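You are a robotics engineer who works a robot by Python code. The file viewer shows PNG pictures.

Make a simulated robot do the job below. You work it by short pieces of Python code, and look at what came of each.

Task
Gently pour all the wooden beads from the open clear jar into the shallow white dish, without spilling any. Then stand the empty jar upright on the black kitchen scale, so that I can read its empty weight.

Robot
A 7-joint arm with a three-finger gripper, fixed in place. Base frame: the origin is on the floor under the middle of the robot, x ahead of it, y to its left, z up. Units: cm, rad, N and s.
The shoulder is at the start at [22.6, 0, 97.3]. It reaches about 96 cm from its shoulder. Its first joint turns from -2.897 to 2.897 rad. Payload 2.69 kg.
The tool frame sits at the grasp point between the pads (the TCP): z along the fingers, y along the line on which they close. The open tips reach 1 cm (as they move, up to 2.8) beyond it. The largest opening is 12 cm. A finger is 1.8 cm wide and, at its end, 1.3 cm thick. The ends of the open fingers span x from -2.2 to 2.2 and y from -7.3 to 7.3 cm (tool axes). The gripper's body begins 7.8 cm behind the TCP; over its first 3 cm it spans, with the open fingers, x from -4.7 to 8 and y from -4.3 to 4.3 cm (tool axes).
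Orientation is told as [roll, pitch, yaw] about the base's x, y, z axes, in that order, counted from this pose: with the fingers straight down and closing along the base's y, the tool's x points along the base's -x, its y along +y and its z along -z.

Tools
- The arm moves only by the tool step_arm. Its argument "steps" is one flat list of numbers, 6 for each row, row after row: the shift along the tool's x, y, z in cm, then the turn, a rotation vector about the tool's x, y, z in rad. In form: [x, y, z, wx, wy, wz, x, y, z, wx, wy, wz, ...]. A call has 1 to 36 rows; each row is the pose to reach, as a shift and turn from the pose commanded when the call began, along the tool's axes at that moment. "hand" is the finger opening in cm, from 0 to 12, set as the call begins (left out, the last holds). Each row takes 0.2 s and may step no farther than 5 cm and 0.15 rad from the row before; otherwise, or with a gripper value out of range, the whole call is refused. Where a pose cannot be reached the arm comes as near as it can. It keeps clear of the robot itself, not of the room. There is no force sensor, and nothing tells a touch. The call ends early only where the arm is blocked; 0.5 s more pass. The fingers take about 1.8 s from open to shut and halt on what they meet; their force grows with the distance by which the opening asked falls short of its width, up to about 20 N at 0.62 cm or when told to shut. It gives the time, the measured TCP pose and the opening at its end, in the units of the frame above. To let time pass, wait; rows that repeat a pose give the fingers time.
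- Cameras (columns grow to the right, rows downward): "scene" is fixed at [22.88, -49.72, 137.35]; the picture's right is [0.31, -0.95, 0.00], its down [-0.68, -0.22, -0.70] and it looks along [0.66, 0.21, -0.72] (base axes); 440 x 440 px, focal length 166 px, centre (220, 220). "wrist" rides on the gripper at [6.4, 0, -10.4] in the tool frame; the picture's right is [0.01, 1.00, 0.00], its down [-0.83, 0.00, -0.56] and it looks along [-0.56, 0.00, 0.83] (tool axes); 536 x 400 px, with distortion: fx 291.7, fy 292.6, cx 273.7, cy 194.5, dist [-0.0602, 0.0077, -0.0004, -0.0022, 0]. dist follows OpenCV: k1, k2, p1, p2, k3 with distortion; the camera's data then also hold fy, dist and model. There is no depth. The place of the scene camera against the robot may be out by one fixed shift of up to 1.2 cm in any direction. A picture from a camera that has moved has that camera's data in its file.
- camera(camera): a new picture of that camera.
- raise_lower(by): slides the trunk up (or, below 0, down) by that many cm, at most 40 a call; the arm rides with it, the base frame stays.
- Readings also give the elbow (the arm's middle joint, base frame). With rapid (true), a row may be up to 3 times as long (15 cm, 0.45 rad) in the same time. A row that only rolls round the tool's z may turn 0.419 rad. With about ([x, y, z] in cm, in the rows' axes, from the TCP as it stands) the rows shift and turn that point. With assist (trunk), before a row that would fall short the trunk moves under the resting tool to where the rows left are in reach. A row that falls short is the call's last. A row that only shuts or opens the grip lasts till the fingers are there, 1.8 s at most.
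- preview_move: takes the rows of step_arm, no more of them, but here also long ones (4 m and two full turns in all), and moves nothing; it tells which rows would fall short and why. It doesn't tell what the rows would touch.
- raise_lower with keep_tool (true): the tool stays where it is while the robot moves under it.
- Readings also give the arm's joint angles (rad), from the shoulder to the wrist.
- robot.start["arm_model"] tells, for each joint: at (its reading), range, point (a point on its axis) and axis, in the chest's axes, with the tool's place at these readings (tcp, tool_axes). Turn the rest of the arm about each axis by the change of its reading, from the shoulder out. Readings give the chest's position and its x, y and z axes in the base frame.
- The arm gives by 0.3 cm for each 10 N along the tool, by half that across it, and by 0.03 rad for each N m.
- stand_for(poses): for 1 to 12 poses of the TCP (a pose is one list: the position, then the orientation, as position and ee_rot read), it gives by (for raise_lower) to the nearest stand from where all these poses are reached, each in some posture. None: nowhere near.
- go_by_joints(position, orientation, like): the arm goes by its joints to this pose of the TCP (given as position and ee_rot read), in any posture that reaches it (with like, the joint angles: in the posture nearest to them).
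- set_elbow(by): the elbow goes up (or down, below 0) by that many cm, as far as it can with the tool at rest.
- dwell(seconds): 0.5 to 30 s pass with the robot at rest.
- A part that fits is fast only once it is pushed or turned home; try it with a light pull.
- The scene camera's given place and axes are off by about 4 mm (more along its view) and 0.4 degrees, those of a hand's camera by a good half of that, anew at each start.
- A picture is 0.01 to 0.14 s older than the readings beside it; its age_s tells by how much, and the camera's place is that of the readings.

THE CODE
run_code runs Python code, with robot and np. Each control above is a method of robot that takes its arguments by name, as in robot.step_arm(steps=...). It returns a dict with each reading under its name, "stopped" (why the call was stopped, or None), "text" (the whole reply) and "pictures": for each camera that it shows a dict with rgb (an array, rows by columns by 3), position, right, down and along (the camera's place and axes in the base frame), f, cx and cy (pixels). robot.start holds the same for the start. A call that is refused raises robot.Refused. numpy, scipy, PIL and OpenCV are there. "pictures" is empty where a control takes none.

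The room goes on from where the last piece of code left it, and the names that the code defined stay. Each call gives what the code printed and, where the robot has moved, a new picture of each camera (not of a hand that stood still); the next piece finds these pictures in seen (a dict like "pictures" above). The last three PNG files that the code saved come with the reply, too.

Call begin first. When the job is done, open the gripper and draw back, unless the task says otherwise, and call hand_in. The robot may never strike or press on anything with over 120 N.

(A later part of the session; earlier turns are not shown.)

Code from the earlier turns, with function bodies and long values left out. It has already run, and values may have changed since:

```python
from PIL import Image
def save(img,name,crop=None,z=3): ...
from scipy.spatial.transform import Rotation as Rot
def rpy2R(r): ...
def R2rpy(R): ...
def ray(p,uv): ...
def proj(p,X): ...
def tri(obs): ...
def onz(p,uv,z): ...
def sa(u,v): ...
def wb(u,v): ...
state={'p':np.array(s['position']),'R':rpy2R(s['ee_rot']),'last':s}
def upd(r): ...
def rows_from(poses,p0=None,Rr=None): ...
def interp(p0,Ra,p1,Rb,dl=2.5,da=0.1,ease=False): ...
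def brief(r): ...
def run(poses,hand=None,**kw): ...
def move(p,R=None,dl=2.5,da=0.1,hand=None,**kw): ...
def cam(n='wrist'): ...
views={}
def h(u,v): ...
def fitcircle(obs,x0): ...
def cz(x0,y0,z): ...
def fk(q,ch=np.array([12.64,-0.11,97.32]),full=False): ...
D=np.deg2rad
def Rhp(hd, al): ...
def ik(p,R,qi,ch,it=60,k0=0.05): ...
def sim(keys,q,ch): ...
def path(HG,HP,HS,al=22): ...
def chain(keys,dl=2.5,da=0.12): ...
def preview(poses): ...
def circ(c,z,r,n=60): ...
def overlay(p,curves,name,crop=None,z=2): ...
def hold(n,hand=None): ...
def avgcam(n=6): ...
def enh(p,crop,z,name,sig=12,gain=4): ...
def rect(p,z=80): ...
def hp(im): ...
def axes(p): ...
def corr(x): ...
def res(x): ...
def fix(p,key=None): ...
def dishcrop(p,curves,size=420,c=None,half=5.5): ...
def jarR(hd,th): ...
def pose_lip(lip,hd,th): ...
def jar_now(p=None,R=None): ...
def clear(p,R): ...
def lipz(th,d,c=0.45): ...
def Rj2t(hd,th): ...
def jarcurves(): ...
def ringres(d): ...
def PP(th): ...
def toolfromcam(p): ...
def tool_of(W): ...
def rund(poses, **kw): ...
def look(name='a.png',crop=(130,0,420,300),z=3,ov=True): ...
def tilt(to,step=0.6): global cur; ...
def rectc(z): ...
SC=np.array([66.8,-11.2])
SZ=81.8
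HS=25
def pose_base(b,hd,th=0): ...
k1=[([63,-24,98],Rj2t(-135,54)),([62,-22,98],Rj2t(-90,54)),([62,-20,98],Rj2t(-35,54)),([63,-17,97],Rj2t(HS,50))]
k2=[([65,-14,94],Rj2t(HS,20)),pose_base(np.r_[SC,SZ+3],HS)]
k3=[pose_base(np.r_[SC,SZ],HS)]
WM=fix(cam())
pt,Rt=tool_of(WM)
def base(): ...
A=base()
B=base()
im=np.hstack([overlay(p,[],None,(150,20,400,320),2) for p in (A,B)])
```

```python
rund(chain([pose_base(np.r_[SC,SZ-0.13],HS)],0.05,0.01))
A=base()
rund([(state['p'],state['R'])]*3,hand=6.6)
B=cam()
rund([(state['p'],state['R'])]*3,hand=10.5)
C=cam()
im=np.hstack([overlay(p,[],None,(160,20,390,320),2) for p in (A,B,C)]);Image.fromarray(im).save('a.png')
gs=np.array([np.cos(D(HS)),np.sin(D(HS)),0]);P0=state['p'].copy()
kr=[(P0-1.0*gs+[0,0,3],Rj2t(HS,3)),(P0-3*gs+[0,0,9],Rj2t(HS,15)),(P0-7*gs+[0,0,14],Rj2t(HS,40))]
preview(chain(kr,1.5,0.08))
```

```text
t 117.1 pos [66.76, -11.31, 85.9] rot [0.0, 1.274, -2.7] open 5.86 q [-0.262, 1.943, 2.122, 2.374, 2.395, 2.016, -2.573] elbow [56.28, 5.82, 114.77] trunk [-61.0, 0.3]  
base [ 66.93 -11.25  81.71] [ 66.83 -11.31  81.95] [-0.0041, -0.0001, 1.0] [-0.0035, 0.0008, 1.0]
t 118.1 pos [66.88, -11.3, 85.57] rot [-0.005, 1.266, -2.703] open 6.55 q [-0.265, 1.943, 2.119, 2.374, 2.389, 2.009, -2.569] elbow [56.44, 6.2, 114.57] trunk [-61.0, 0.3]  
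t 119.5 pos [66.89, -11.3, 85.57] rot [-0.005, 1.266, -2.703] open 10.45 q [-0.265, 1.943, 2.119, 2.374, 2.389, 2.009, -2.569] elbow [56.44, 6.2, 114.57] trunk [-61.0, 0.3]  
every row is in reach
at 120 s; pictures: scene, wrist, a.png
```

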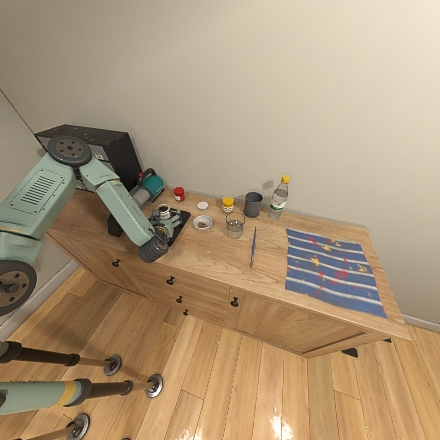

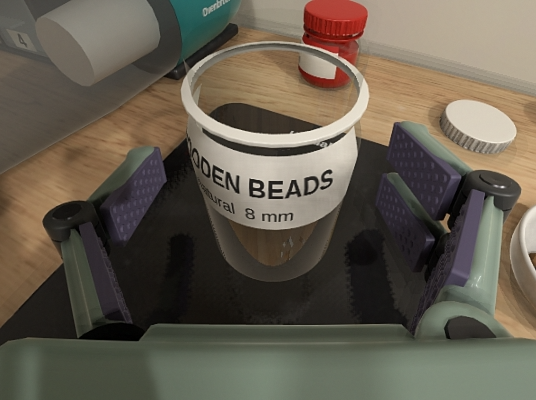

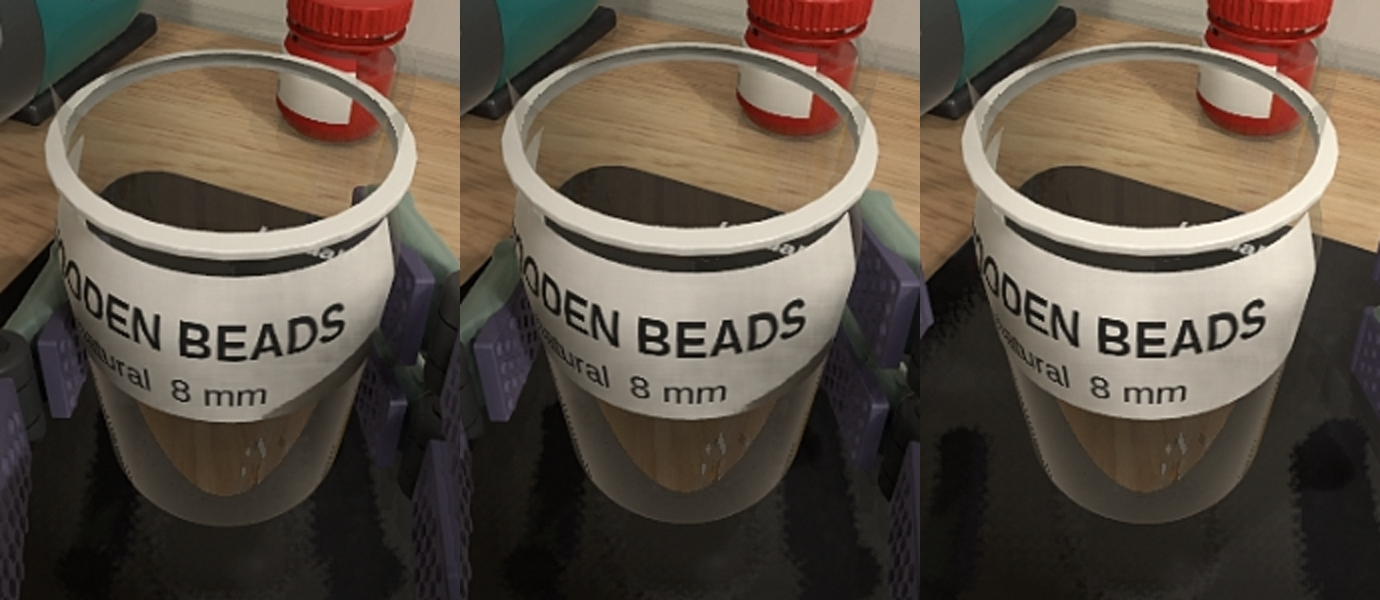

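```python
rund(chain(kr,1.2,0.06))
A=fix(cam());overlay(A,[],'a.png',None,2)
kk=[([58,-20,101],Rhp(0,75))]
preview(chain(kk,3,0.15))
r=run(chain(kk,2,0.08))
B=fix(cam());overlay(B,[],'b.png',None,2)
save(cam('scene')['rgb'],'c.png',(100,160,300,300),5)
```

```text
t 123.4 pos [60.37, -14.37, 99.62] rot [0.002, 0.572, -2.703] open 10.45 q [-0.637, 2.004, 1.239, 2.278, 1.527, 1.824, -2.086] elbow [50.48, 16.29, 119.21] trunk [-61.0, 0.3]  
every row is in reach
t 125.1 pos [58.23, -20.16, 101.13] rot [0.007, 0.259, -3.141] open 10.45 q [-0.56, 1.878, 1.133, 2.128, 1.335, 1.772, -1.634] elbow [53.19, 15.54, 115.48] trunk [-61.0, 0.3]
at 125 s; pictures: scene, wrist, a.png, b.png, c.png
```

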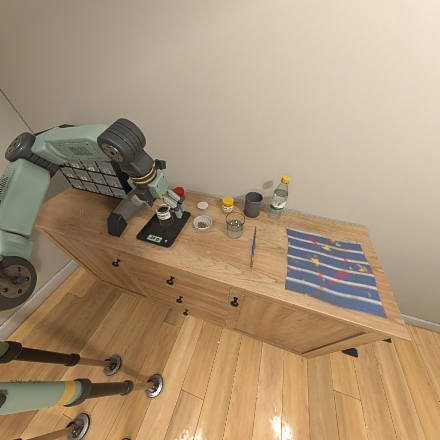

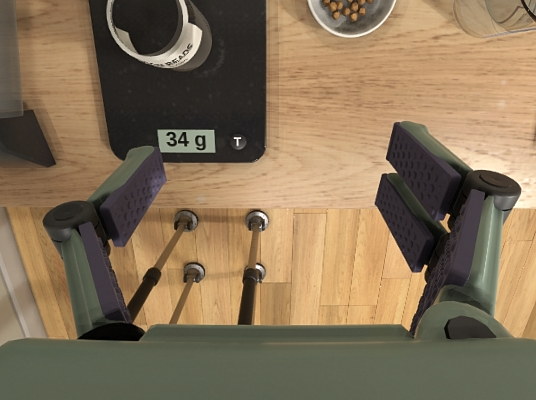

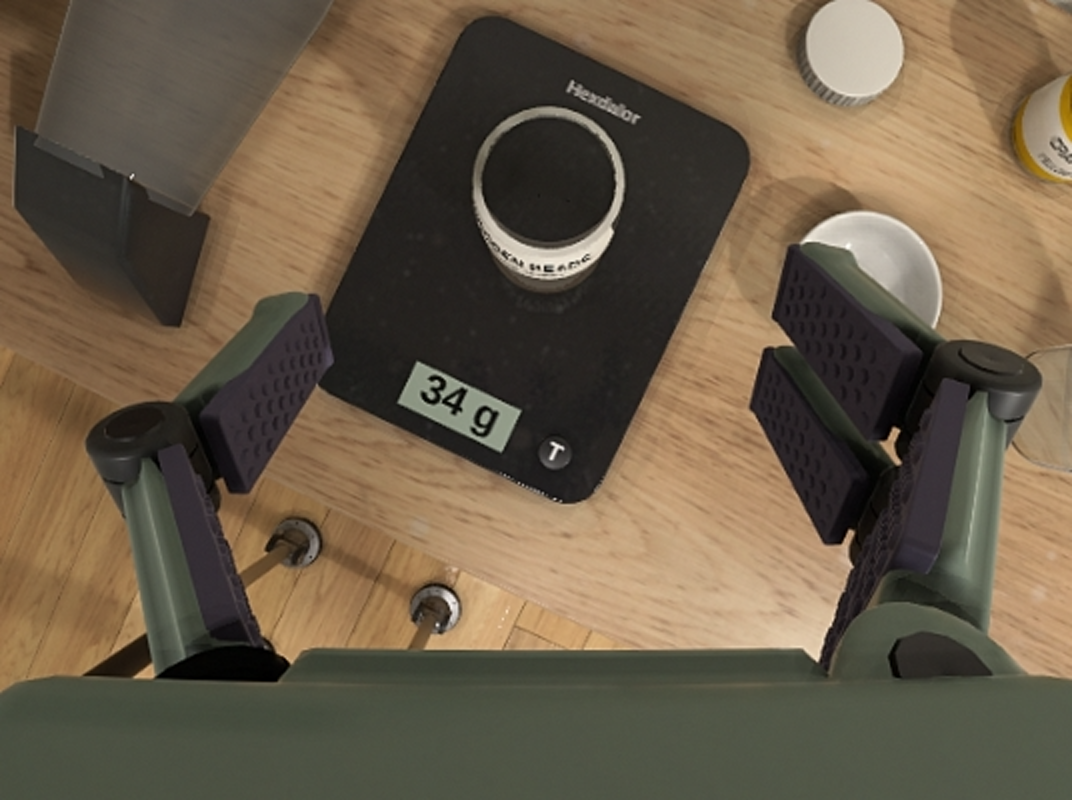

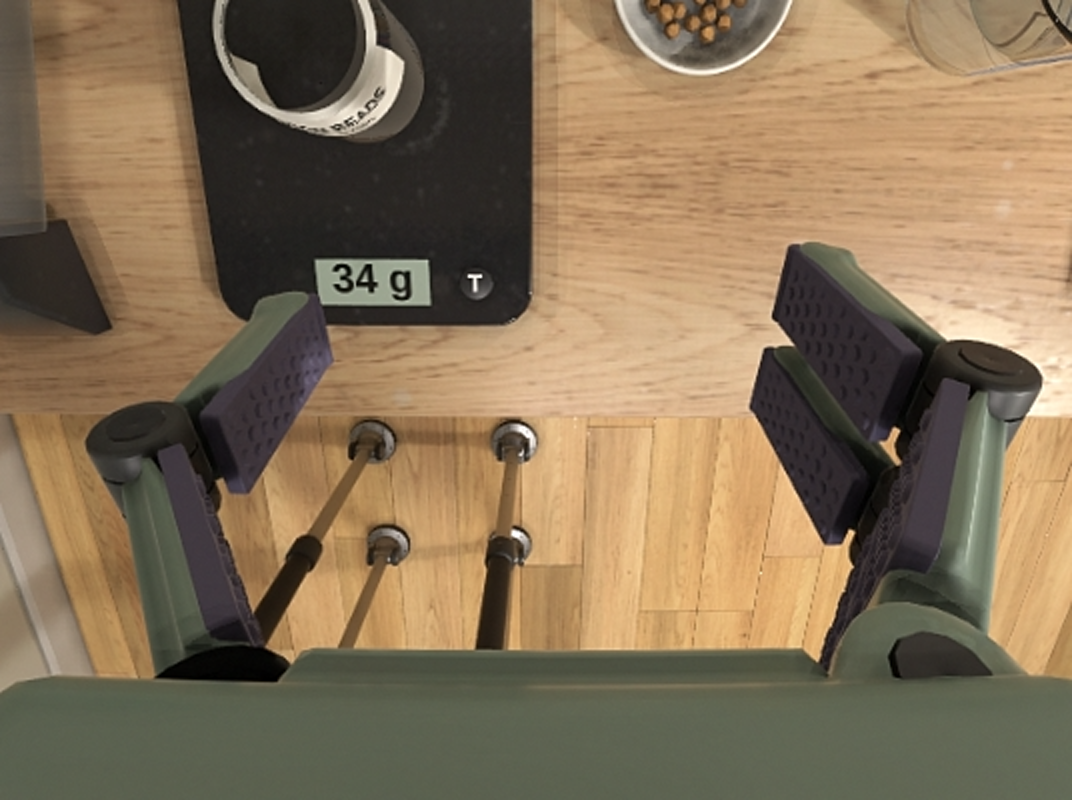

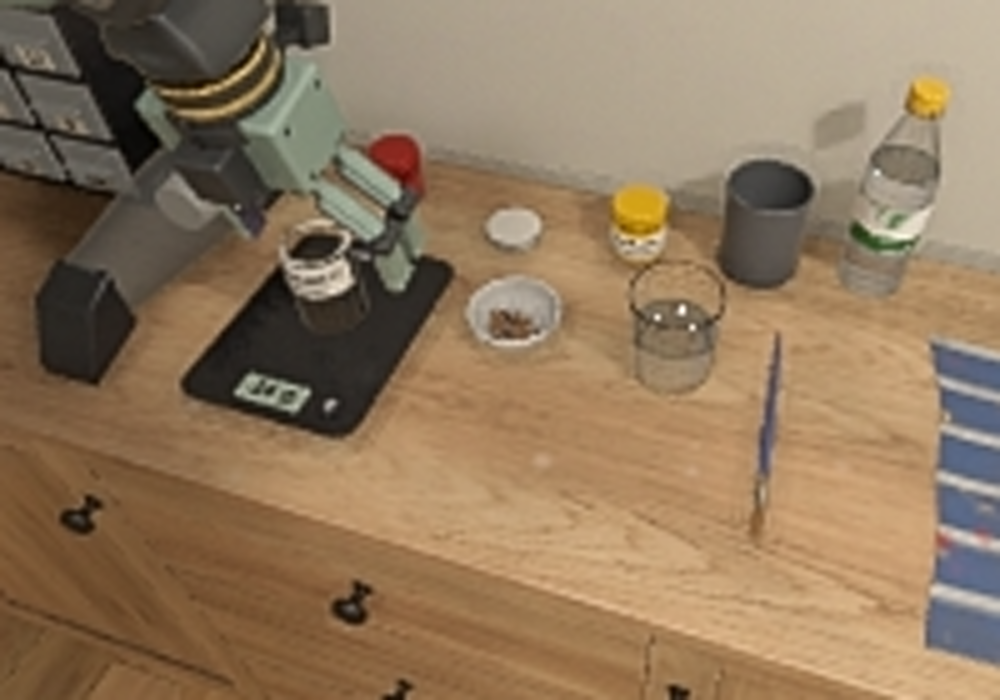

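```python
r=run(chain([([62,-20,102],Rhp(0,55))],2,0.08),hand=12)
A=fix(cam());overlay(A,[],'a.png',(100,20,440,220),4)
kk=[([46,-32,104],Rhp(-20,75))]
preview(chain(kk,3,0.15))
r=run(chain(kk,2,0.08))
robot.dwell(seconds=3)
F=cam('scene')
im=np.vstack([overlay(p,[],None,(100,160,400,330),3) for p in (views['s_start'],F)]);Image.fromarray(im).save('b.png')
```

```text
t 126.6 pos [61.91, -19.95, 101.95] rot [-0.003, 0.611, -3.143] open 11.95 q [-0.602, 1.955, 1.176, 2.255, 1.635, 1.705, -1.689] elbow [51.58, 15.85, 118.11] trunk [-61.0, 0.3]  
every row is in reach
t 129.2 pos [46.0, -32.03, 103.98] rot [-0.002, 0.262, 2.796] open 11.95 q [-0.175, 2.002, 1.112, 2.101, 1.227, 1.744, -1.686] elbow [54.87, 2.41, 119.89] trunk [-61.0, 0.3]
at 132 s; pictures: scene, wrist, a.png, b.png
```

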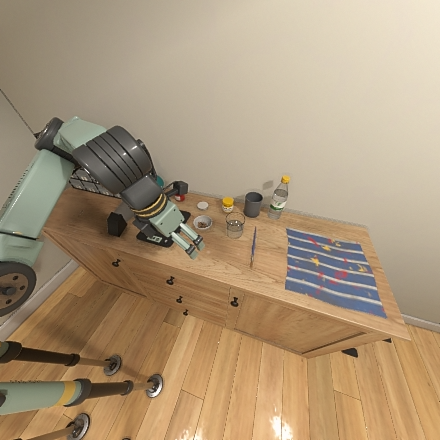

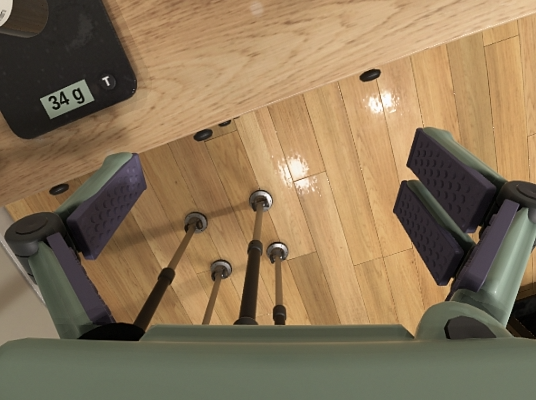

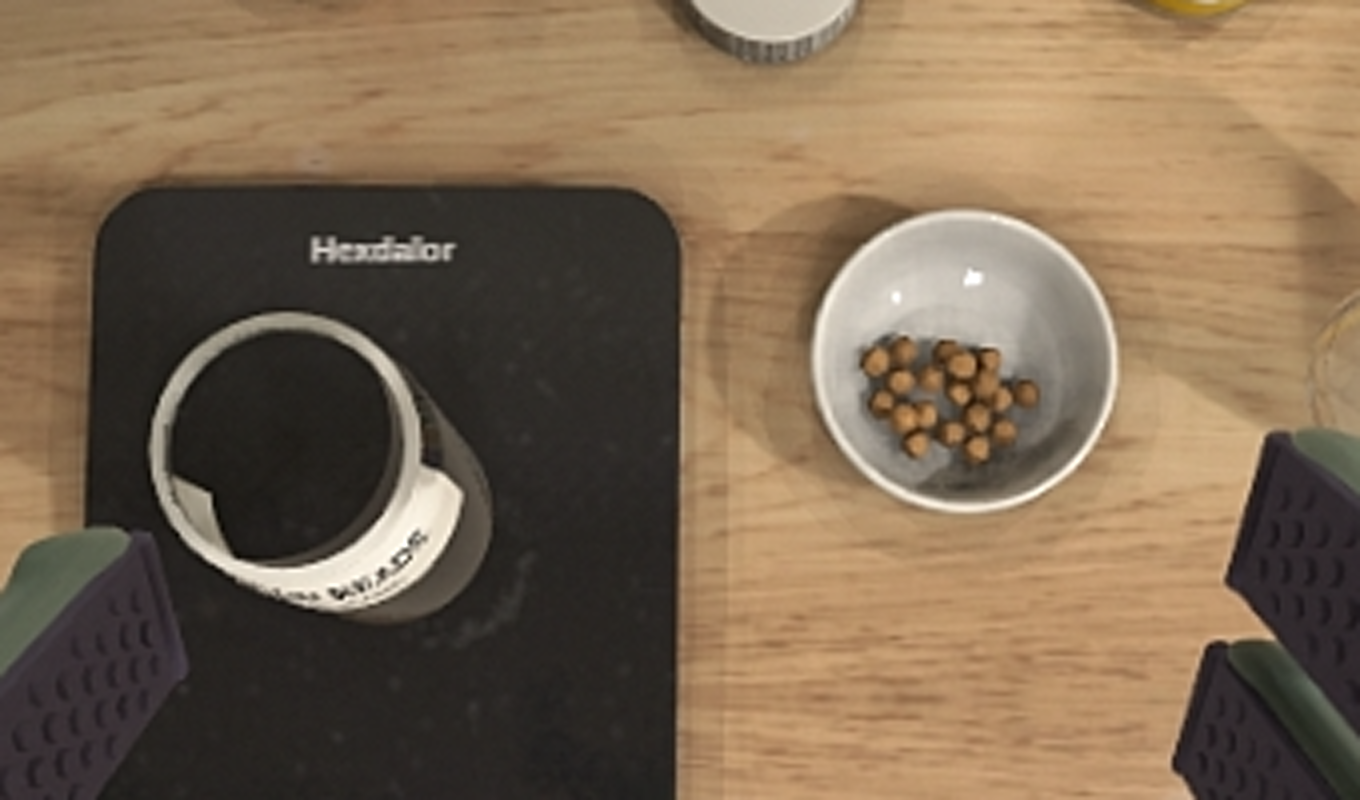

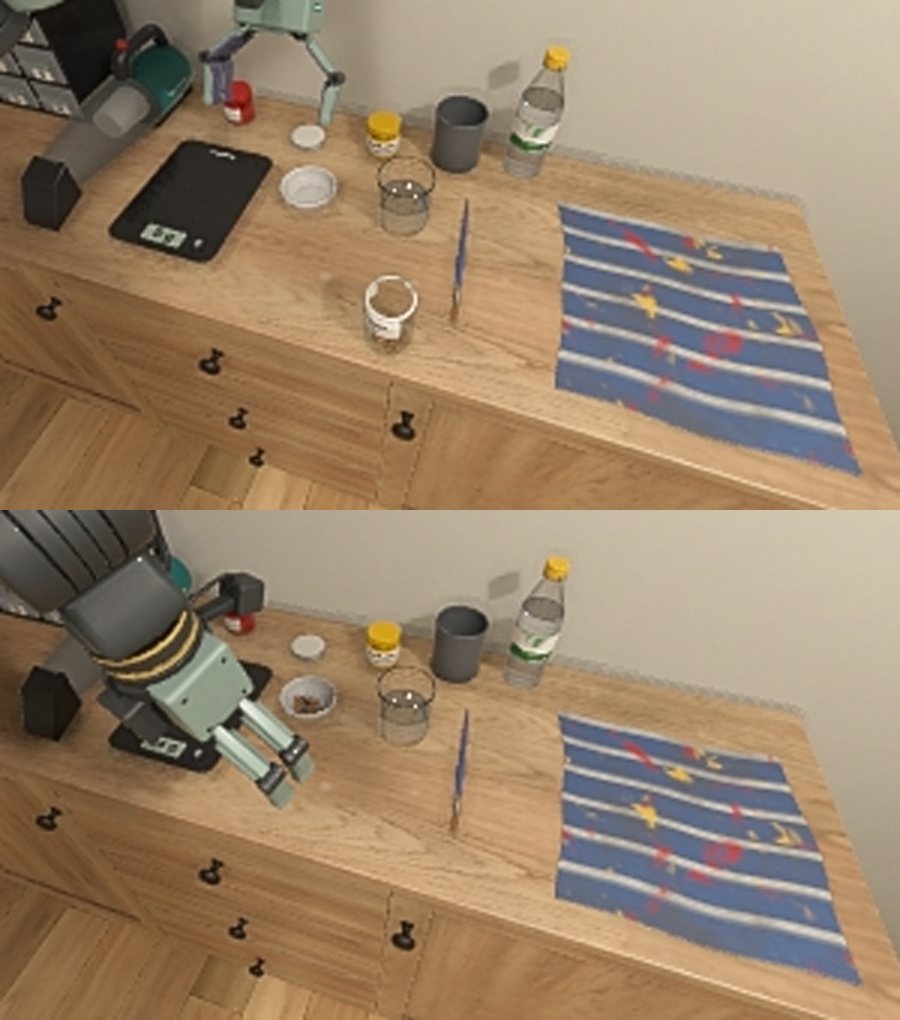

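Request:
hand_in()

```text
Handed in.
```

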